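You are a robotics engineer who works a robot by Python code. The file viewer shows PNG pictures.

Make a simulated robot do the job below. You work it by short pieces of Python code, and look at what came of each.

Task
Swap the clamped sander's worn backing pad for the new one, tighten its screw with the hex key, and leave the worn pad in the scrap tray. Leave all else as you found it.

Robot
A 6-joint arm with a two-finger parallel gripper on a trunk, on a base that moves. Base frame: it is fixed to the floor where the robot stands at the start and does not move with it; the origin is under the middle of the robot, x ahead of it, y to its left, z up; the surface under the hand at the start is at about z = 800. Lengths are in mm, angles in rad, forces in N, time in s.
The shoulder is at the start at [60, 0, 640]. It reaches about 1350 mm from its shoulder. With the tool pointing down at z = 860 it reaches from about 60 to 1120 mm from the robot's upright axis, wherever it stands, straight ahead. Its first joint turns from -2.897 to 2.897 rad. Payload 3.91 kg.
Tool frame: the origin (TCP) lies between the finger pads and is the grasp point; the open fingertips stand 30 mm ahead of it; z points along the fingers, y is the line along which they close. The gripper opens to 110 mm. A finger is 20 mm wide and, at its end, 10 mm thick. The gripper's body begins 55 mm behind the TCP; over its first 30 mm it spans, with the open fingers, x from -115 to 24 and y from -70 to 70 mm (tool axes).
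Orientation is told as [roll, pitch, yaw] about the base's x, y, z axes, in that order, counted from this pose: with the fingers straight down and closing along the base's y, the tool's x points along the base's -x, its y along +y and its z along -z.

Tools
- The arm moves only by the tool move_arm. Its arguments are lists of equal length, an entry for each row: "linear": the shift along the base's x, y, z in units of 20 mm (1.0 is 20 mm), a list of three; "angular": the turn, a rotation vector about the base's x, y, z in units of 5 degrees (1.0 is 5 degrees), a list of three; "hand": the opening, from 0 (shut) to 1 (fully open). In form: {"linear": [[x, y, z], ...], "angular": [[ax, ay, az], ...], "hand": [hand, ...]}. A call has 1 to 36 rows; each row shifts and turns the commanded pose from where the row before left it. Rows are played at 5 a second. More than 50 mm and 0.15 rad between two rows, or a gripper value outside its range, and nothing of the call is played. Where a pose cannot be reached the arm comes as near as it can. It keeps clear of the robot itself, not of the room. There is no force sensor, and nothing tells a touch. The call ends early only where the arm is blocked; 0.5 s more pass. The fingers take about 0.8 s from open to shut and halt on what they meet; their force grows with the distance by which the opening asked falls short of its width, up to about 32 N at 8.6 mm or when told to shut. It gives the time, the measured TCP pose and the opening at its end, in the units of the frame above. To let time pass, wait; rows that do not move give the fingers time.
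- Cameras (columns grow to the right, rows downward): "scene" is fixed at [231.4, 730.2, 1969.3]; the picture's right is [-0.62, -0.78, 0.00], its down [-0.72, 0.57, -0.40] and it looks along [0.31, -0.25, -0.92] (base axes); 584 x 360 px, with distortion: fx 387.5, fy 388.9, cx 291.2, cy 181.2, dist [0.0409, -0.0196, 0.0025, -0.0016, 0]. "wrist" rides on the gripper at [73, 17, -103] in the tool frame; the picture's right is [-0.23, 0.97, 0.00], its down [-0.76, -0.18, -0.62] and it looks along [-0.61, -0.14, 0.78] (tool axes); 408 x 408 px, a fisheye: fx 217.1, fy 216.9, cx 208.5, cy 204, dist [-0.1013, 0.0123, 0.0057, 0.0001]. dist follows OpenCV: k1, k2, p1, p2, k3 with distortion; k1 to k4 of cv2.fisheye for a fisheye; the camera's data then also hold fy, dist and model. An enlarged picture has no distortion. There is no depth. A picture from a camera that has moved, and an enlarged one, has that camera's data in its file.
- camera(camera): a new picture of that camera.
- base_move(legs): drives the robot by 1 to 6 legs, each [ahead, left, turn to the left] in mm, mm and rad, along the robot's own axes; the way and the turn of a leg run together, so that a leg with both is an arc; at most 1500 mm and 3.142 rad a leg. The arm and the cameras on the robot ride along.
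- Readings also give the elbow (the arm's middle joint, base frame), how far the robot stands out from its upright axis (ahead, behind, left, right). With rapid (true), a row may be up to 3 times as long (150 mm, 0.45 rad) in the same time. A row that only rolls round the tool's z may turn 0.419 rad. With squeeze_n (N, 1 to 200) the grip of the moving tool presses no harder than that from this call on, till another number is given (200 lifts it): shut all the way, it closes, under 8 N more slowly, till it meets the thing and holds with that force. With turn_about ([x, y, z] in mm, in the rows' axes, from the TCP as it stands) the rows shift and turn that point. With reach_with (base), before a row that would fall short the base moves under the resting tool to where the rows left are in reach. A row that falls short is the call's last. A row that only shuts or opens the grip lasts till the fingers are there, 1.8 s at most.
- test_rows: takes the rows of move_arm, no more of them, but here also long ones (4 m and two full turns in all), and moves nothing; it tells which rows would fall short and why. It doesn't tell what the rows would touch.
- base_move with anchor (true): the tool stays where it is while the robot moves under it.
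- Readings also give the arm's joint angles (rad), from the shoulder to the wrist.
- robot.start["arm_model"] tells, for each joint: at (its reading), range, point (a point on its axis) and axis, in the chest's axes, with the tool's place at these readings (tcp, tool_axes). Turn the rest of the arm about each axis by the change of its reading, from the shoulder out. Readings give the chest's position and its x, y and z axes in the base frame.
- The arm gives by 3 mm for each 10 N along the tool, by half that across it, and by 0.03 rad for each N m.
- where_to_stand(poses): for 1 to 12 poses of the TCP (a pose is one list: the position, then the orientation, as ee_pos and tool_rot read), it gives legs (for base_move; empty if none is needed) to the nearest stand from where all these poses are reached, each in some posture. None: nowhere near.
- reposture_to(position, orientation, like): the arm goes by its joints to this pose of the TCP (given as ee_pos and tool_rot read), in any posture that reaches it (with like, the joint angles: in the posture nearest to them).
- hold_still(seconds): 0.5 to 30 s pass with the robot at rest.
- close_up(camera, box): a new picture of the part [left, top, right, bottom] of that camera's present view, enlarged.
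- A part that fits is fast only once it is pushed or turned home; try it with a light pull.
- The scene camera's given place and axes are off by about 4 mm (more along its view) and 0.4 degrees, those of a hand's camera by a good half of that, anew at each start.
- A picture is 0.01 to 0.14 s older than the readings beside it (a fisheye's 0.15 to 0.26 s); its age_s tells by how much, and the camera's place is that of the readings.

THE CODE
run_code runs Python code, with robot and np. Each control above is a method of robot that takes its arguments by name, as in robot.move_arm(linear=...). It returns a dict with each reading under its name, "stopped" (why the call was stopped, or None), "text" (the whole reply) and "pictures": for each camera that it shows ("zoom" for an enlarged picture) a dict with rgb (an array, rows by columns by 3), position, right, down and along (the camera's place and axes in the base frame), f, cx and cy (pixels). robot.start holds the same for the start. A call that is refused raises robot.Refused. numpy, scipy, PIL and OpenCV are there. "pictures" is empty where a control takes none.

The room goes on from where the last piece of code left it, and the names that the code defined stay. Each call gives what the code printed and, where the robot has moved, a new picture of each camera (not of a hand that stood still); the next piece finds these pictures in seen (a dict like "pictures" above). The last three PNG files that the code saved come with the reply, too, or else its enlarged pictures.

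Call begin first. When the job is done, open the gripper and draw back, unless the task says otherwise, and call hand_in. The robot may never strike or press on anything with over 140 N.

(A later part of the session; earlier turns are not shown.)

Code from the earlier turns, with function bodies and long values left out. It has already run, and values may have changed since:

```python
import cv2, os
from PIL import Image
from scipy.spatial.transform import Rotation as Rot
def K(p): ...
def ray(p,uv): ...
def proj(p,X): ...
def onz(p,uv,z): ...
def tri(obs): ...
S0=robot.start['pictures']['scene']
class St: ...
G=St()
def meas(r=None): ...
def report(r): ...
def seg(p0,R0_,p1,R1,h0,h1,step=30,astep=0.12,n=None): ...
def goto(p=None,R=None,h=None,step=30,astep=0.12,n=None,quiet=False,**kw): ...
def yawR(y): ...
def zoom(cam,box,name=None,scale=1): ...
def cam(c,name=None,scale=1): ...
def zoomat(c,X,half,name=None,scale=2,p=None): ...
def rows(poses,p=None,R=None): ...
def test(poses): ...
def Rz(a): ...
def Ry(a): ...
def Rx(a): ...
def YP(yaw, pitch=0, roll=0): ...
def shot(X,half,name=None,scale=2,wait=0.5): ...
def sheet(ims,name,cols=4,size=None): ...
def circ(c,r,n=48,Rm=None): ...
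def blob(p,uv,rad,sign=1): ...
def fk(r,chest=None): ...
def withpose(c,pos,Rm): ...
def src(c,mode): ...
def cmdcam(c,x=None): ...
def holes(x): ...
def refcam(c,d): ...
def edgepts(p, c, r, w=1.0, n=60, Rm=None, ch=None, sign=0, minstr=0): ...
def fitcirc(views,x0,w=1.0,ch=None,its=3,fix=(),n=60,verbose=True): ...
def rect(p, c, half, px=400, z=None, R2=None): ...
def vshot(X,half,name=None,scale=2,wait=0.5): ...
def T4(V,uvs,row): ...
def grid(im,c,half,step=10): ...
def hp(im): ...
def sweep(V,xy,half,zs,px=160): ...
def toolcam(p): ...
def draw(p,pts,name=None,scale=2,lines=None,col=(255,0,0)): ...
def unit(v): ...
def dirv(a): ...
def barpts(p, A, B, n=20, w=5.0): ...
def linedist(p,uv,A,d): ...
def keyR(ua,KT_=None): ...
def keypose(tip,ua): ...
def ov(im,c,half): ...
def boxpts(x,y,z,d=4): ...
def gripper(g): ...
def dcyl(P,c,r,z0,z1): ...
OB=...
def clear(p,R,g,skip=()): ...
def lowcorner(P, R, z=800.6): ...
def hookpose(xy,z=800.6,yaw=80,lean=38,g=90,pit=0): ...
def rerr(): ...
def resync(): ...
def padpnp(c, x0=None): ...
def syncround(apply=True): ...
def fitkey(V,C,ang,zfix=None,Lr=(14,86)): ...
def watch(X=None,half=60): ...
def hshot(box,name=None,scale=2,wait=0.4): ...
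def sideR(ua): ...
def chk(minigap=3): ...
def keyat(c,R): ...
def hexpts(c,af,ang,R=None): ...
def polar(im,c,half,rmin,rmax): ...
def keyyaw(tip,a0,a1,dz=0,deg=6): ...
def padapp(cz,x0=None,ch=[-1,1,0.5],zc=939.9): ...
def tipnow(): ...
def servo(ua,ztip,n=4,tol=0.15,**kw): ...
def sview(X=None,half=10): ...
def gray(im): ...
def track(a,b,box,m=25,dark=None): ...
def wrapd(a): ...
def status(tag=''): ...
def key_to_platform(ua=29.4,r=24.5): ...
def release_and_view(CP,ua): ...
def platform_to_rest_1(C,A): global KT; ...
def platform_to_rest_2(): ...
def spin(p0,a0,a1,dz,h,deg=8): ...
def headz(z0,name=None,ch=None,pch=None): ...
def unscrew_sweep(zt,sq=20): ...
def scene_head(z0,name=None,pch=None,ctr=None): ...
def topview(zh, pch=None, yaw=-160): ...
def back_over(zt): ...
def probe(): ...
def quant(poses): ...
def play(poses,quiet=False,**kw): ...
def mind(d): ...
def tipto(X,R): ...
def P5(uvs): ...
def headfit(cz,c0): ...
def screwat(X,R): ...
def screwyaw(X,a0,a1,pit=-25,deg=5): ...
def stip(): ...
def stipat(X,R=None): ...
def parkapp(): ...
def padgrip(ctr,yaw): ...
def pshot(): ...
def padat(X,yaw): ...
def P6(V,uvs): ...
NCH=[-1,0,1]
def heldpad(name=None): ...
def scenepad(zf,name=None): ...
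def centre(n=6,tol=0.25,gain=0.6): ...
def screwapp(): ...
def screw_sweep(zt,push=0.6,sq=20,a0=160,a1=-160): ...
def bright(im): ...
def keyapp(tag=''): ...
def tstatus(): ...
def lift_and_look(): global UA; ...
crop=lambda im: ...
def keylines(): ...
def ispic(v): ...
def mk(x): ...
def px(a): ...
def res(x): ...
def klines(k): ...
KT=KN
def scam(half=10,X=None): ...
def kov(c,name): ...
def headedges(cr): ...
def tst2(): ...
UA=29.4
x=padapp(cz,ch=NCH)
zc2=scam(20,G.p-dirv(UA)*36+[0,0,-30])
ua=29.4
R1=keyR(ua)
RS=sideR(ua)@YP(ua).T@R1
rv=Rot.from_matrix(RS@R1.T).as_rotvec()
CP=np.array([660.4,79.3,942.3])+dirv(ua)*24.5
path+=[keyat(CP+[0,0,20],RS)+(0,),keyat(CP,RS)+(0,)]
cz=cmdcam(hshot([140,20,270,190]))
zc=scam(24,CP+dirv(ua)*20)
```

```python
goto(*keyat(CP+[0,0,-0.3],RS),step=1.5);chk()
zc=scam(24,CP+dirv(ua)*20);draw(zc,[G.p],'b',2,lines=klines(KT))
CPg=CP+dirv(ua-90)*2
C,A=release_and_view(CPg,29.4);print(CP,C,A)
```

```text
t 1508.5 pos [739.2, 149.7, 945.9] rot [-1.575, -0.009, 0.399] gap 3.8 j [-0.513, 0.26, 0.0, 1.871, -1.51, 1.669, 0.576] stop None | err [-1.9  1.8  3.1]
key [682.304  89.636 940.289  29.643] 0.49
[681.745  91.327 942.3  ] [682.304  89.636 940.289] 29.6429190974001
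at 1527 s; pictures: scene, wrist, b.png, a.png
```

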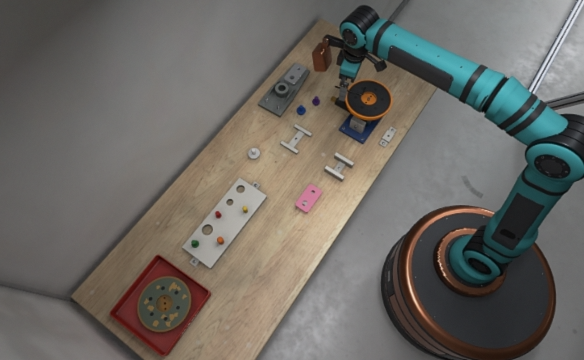

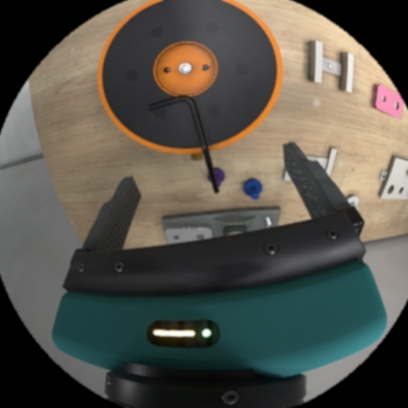

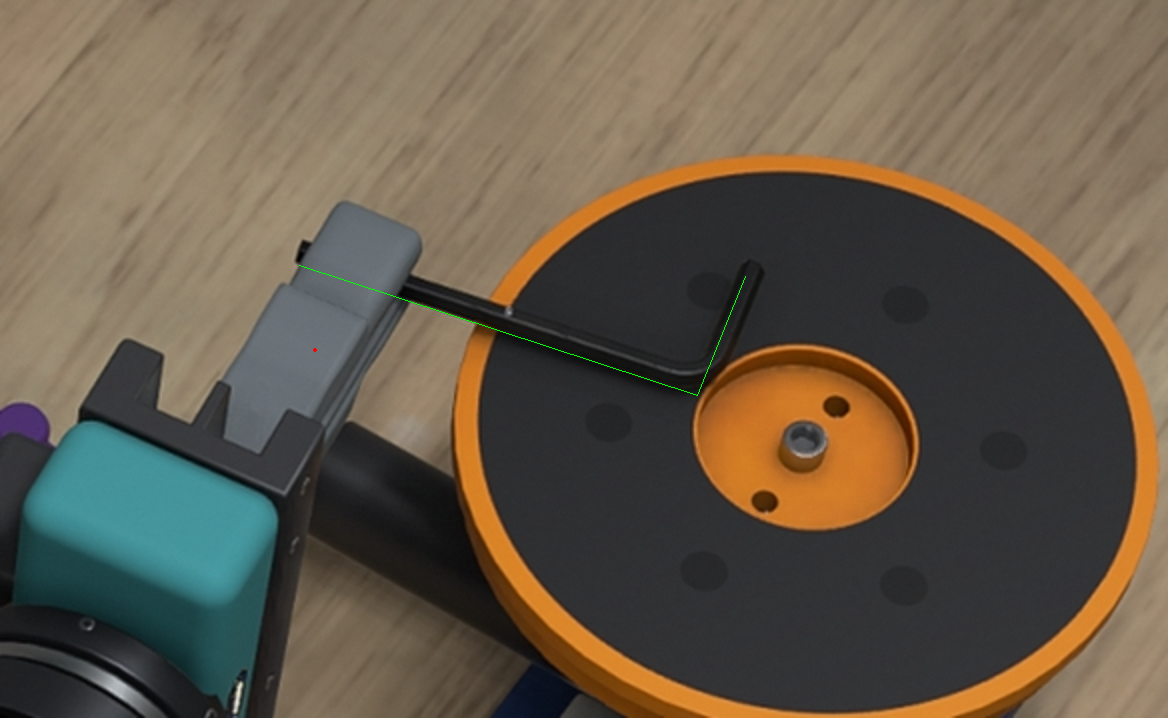

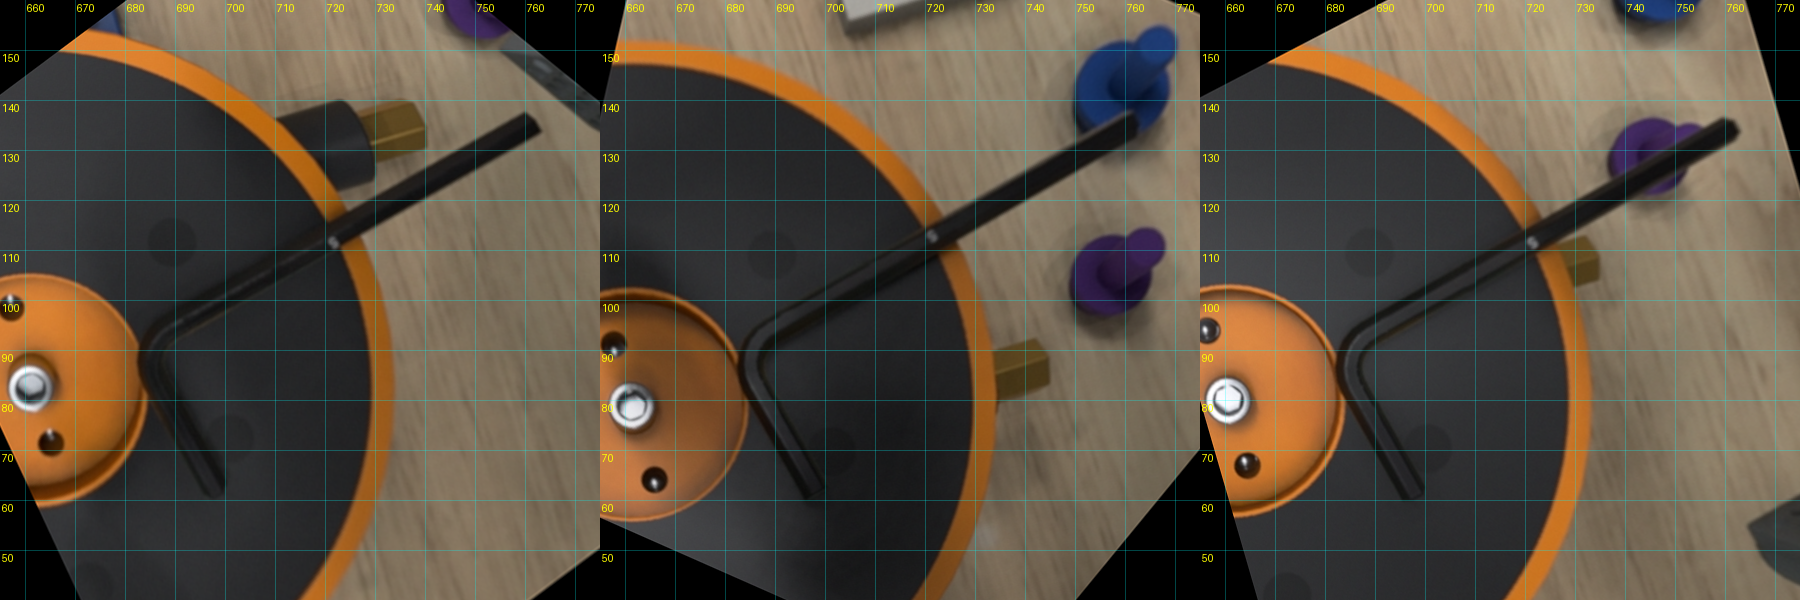

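```python
BX=[110,60,240,190]
platform_to_rest_1(np.array([682.2,89.9,942.1]),29.7)
print(G.last['finger_gap'],G.p)
```

```text
{'finger': {'sanderpad': 3.8}}
t 1531.8 pos [737.7, 122.6, 968.2] rot [0.001, -0.002, 0.513] gap 4.7 j [-0.18, 0.152, 0.0, 1.58, -0.002, 1.403, -0.333] stop None | err [-0.6  0.8  2.6]
t 1533.4 pos [737.1, 122.5, 972.4] rot [0.001, -0.002, 0.513] gap 4.7 j [-0.18, 0.152, 0.0, 1.573, -0.002, 1.412, -0.333] stop None | err [-1.2  0.7  1.8]
t 1536.3 pos [737.1, 123.0, 978.1] rot [0.001, 0.0, 0.513] gap 4.7 j [-0.18, 0.15, 0.0, 1.562, -0.002, 1.424, -0.335] stop None | err [-1.2  1.2  1.5]
4.7 [738.27  121.849 976.554]
at 1538 s; pictures: scene, wrist, a.png
```

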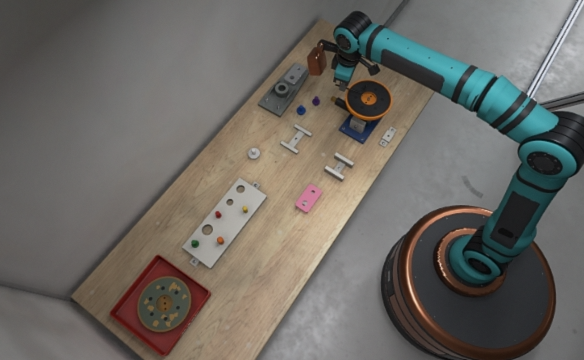

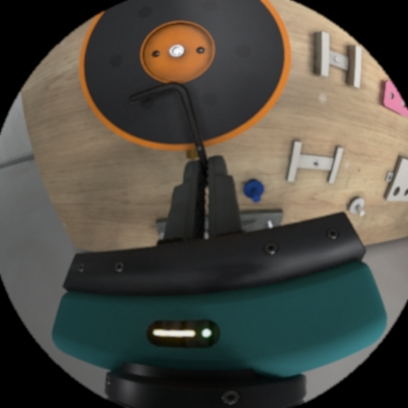

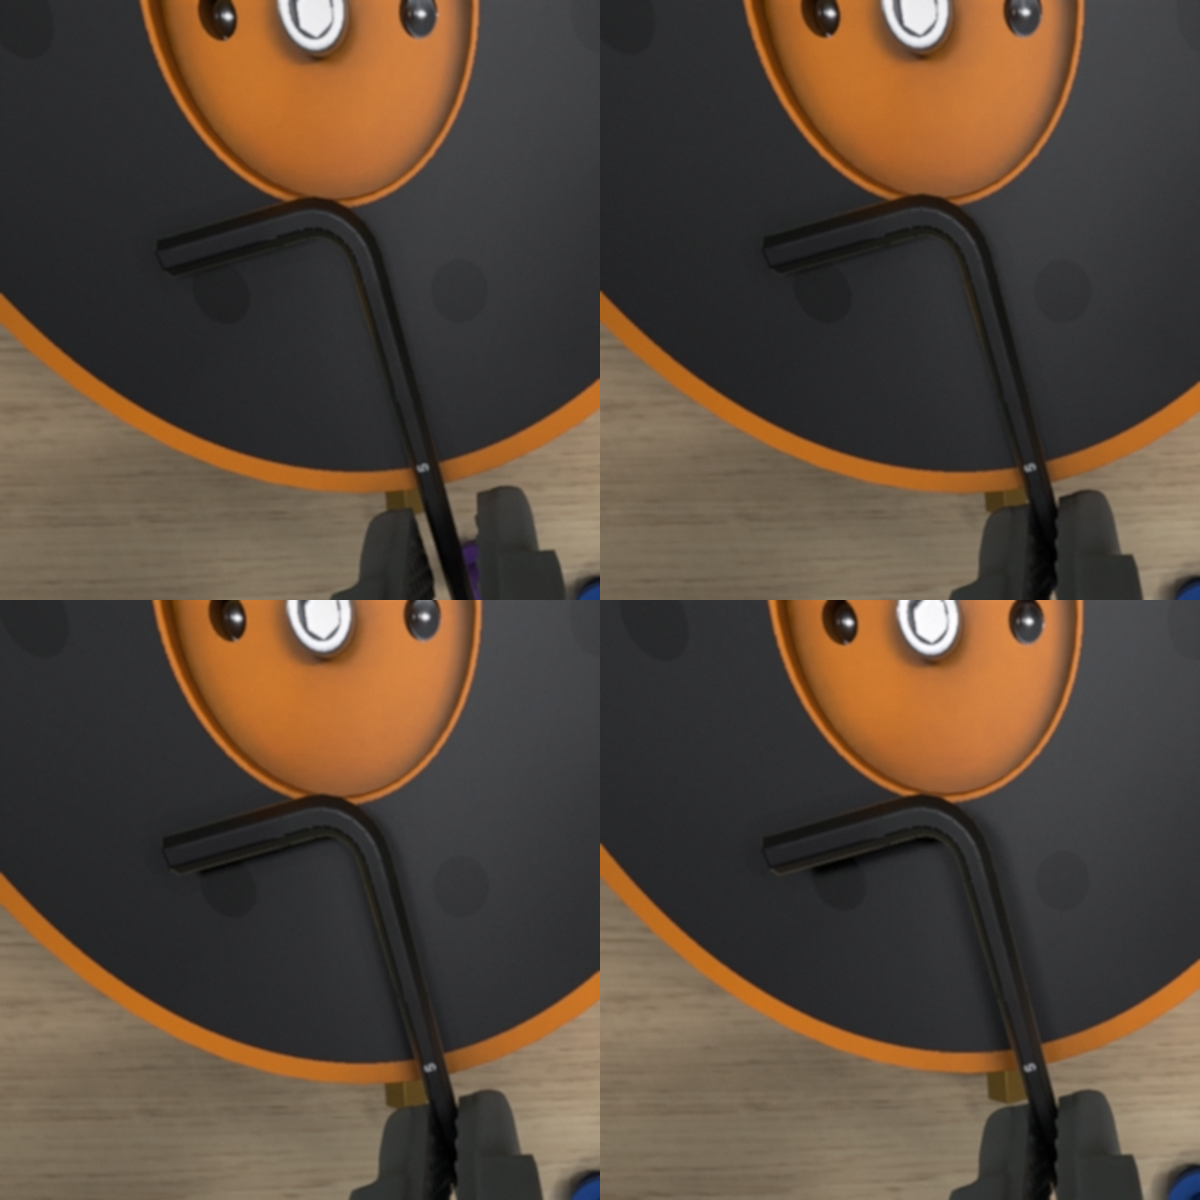

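```python
platform_to_rest_2()
print(G.p,G.last['finger_gap'])
```

```text
[731.451 319.446 835.4  ] {'finger': {'table': 5.1}}
t 1551.8 pos [731.0, 318.7, 839.2] rot [0.002, 0.001, 1.836] gap 4.7 j [-0.447, 0.284, 0.0, 1.646, -0.002, 1.211, -1.389] stop None | err [-0.5 -0.7  3.8]
t 1552.5 pos [730.5, 318.8, 838.8] rot [-0.001, -0.004, 1.837] gap 12.7 j [-0.445, 0.281, 0.0, 1.651, 0.002, 1.203, -1.391] stop None | err [-1.  -0.6  3.4]
[731.47  319.449 865.354] 110.1
at 1556 s; pictures: scene, wrist, a.png
```

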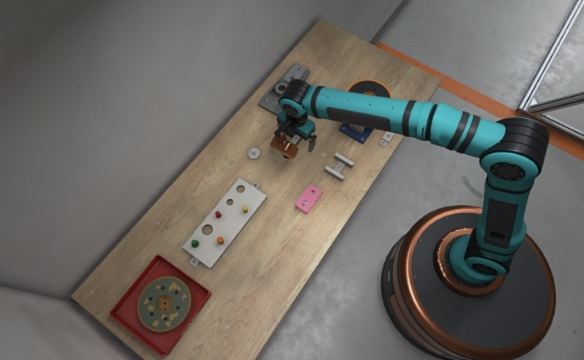

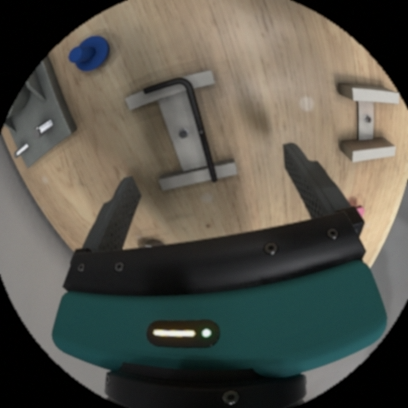

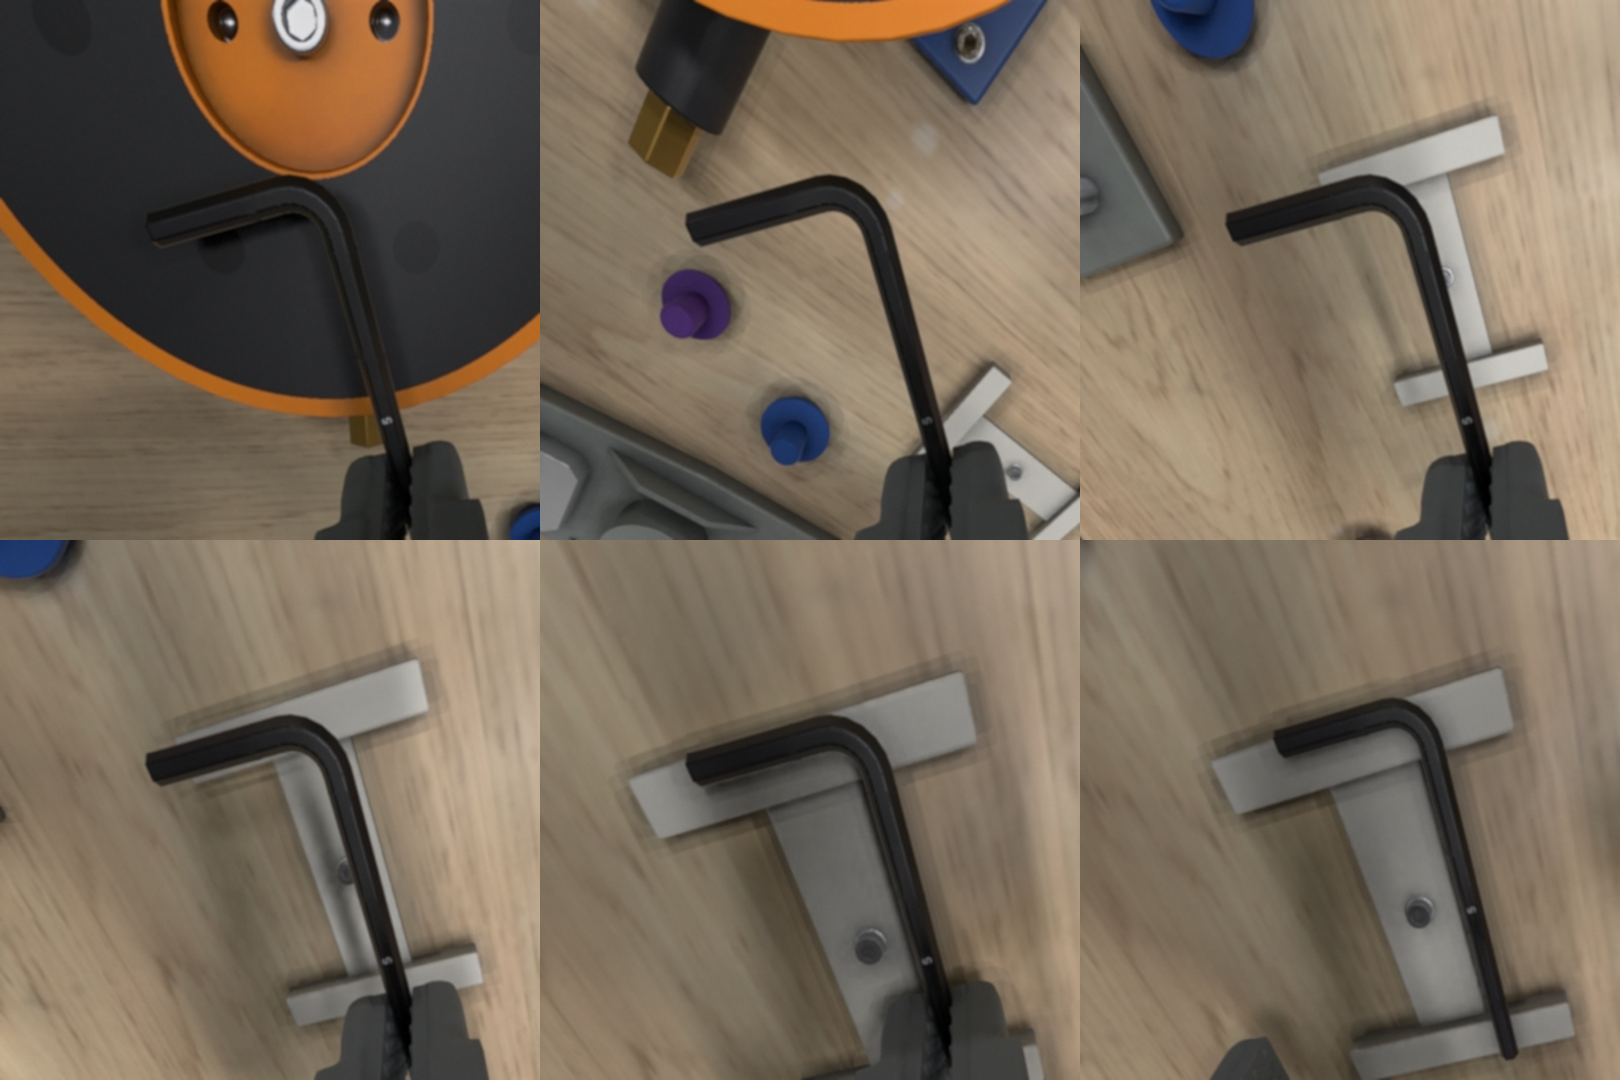

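```python
goto([731,319,1077],step=25,quiet=True)
goto([620,73,1077],YP(0),h=1,step=25,astep=0.1,quiet=True)
goto([480,0,1100],step=25)
G.last=robot.hold_still(seconds=2)
s=robot.camera(camera='scene')['pictures']['scene']
a=np.hstack([S0['rgb'][:,60:460],s['rgb'][:,60:460]])
Image.fromarray(a).resize((1600,720),Image.BICUBIC).save('a.png')
z1=scam(22,np.array([660,79,920.]));z2=robot.close_up(camera='scene',box=[70,245,260,360])['pictures']['zoom']
z3=scam(34,np.array([680,250,810.]));z4=scam()
print(headedges(crop(z4['rgb'])))
Image.fromarray(np.vstack([np.hstack([cv2.resize(z['rgb'],(760,468),interpolation=cv2.INTER_CUBIC) for z in r_]) for r_ in [(z1,z4),(z2,z3)]])).save('b.png')
```

```text
t 1565.0 pos [479.9, 1.2, 1103.8] rot [0.006, -0.002, -0.009] gap 110.1 j [0.002, -0.291, 0.0, 1.785, 0.005, 1.644, 0.007] stop None | err [-0.1  1.2  3.8]
[310.8 415.6]
at 1567 s; pictures: scene, wrist, a.png, b.png
```

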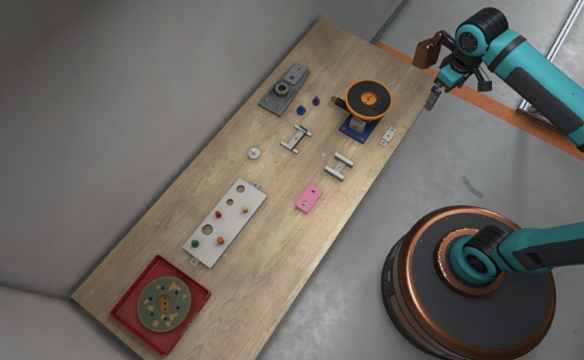

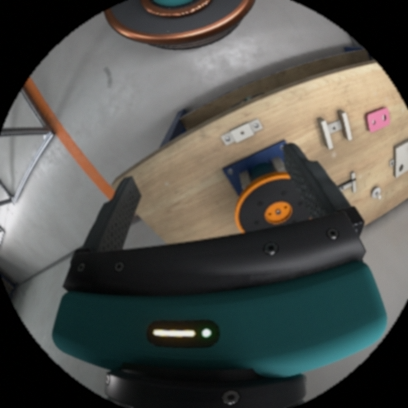

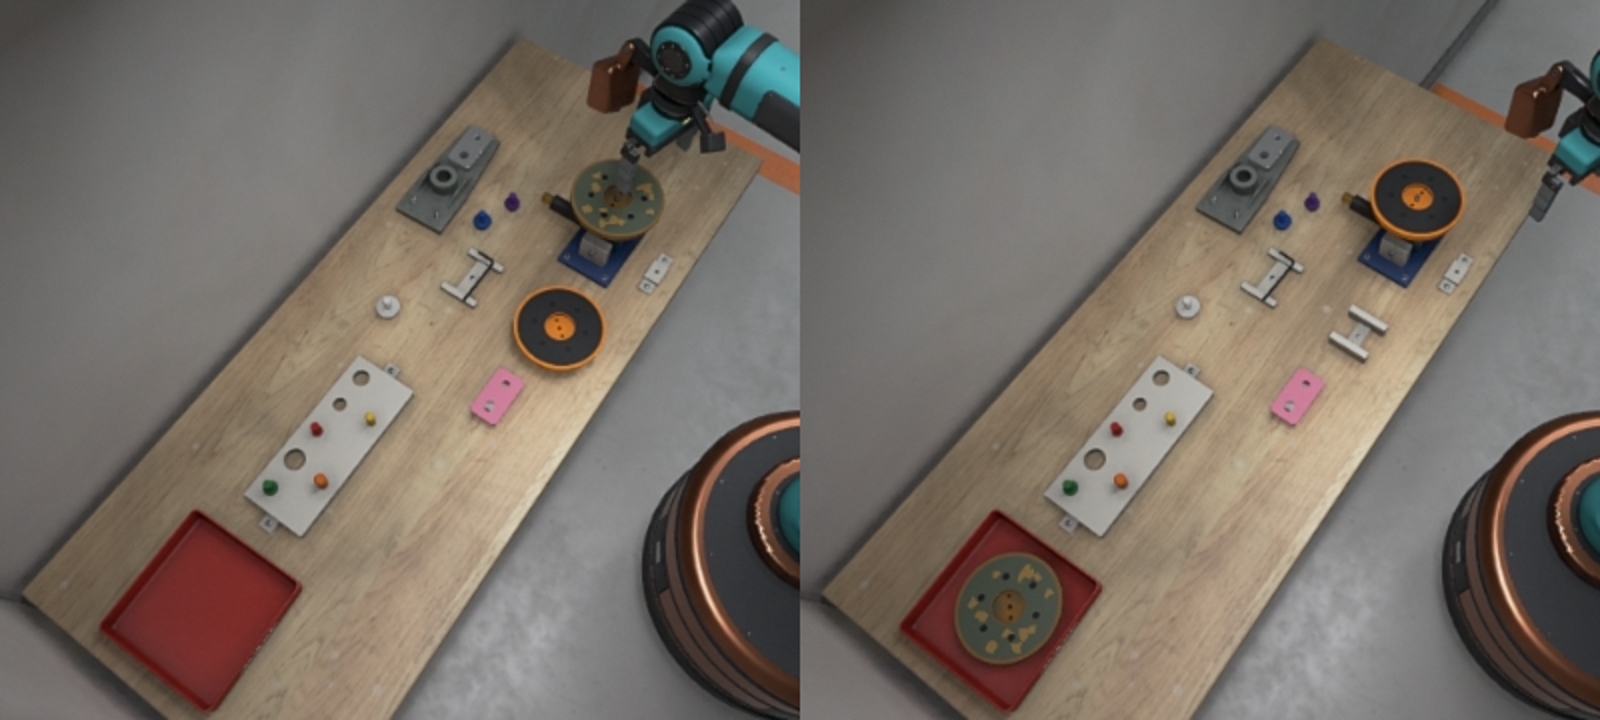

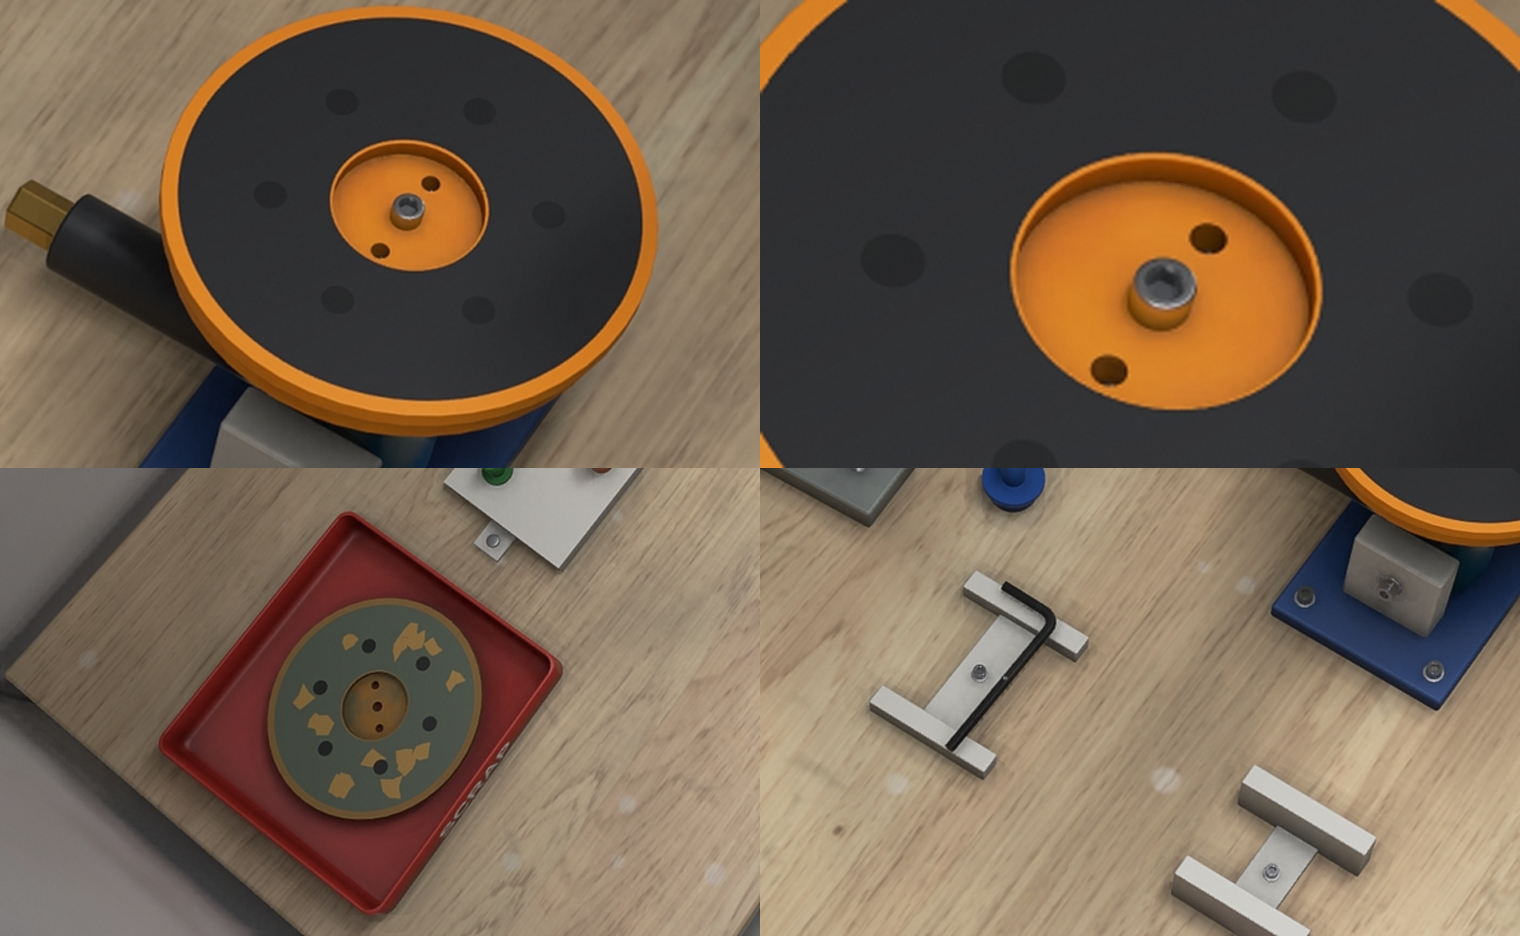

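```python
goto([735,122,1060],YP(29.4),step=25,quiet=True);goto([735,122,1015],step=15,quiet=True)
cz=cmdcam(hshot([158,30,213,85]));x=padapp(cz,ch=NCH);print(x)
sheet([grid(rect(cz,[*x[:2],936],6,600),x,6,1),crop(z4['rgb'])],'a.png',2,(600,600))
goto([735,122,1080],step=20,quiet=True);goto([480,0,1100],YP(0),step=25)
```

```text
[661.331  79.611 939.9    23.656]
t 1576.7 pos [478.7, -0.8, 1102.3] rot [-0.001, -0.002, -0.006] gap 110.1 j [0.0, -0.29, 0.0, 1.785, 0.0, 1.644, 0.005] stop None | err [-1.3 -0.8  2.3]
at 1577 s; pictures: scene, wrist, a.png
```

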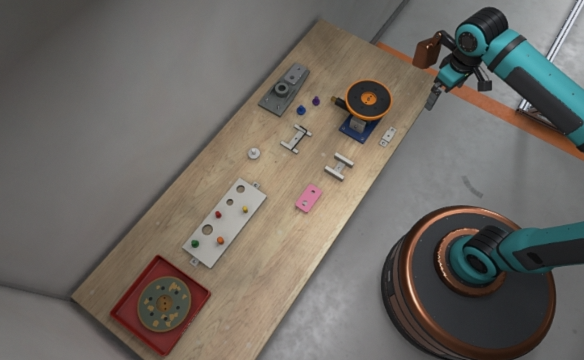

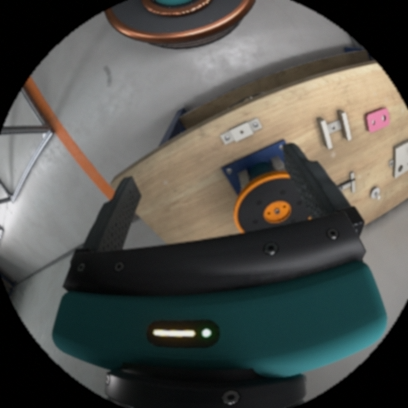

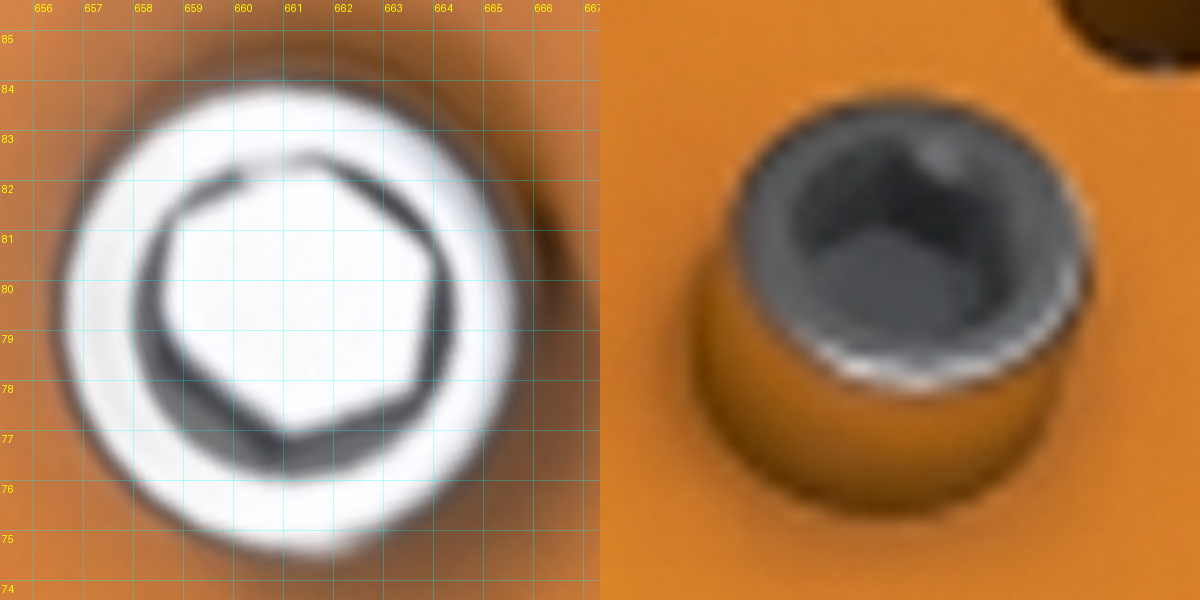

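Request:
hand_in()

```text
Handed in.
```

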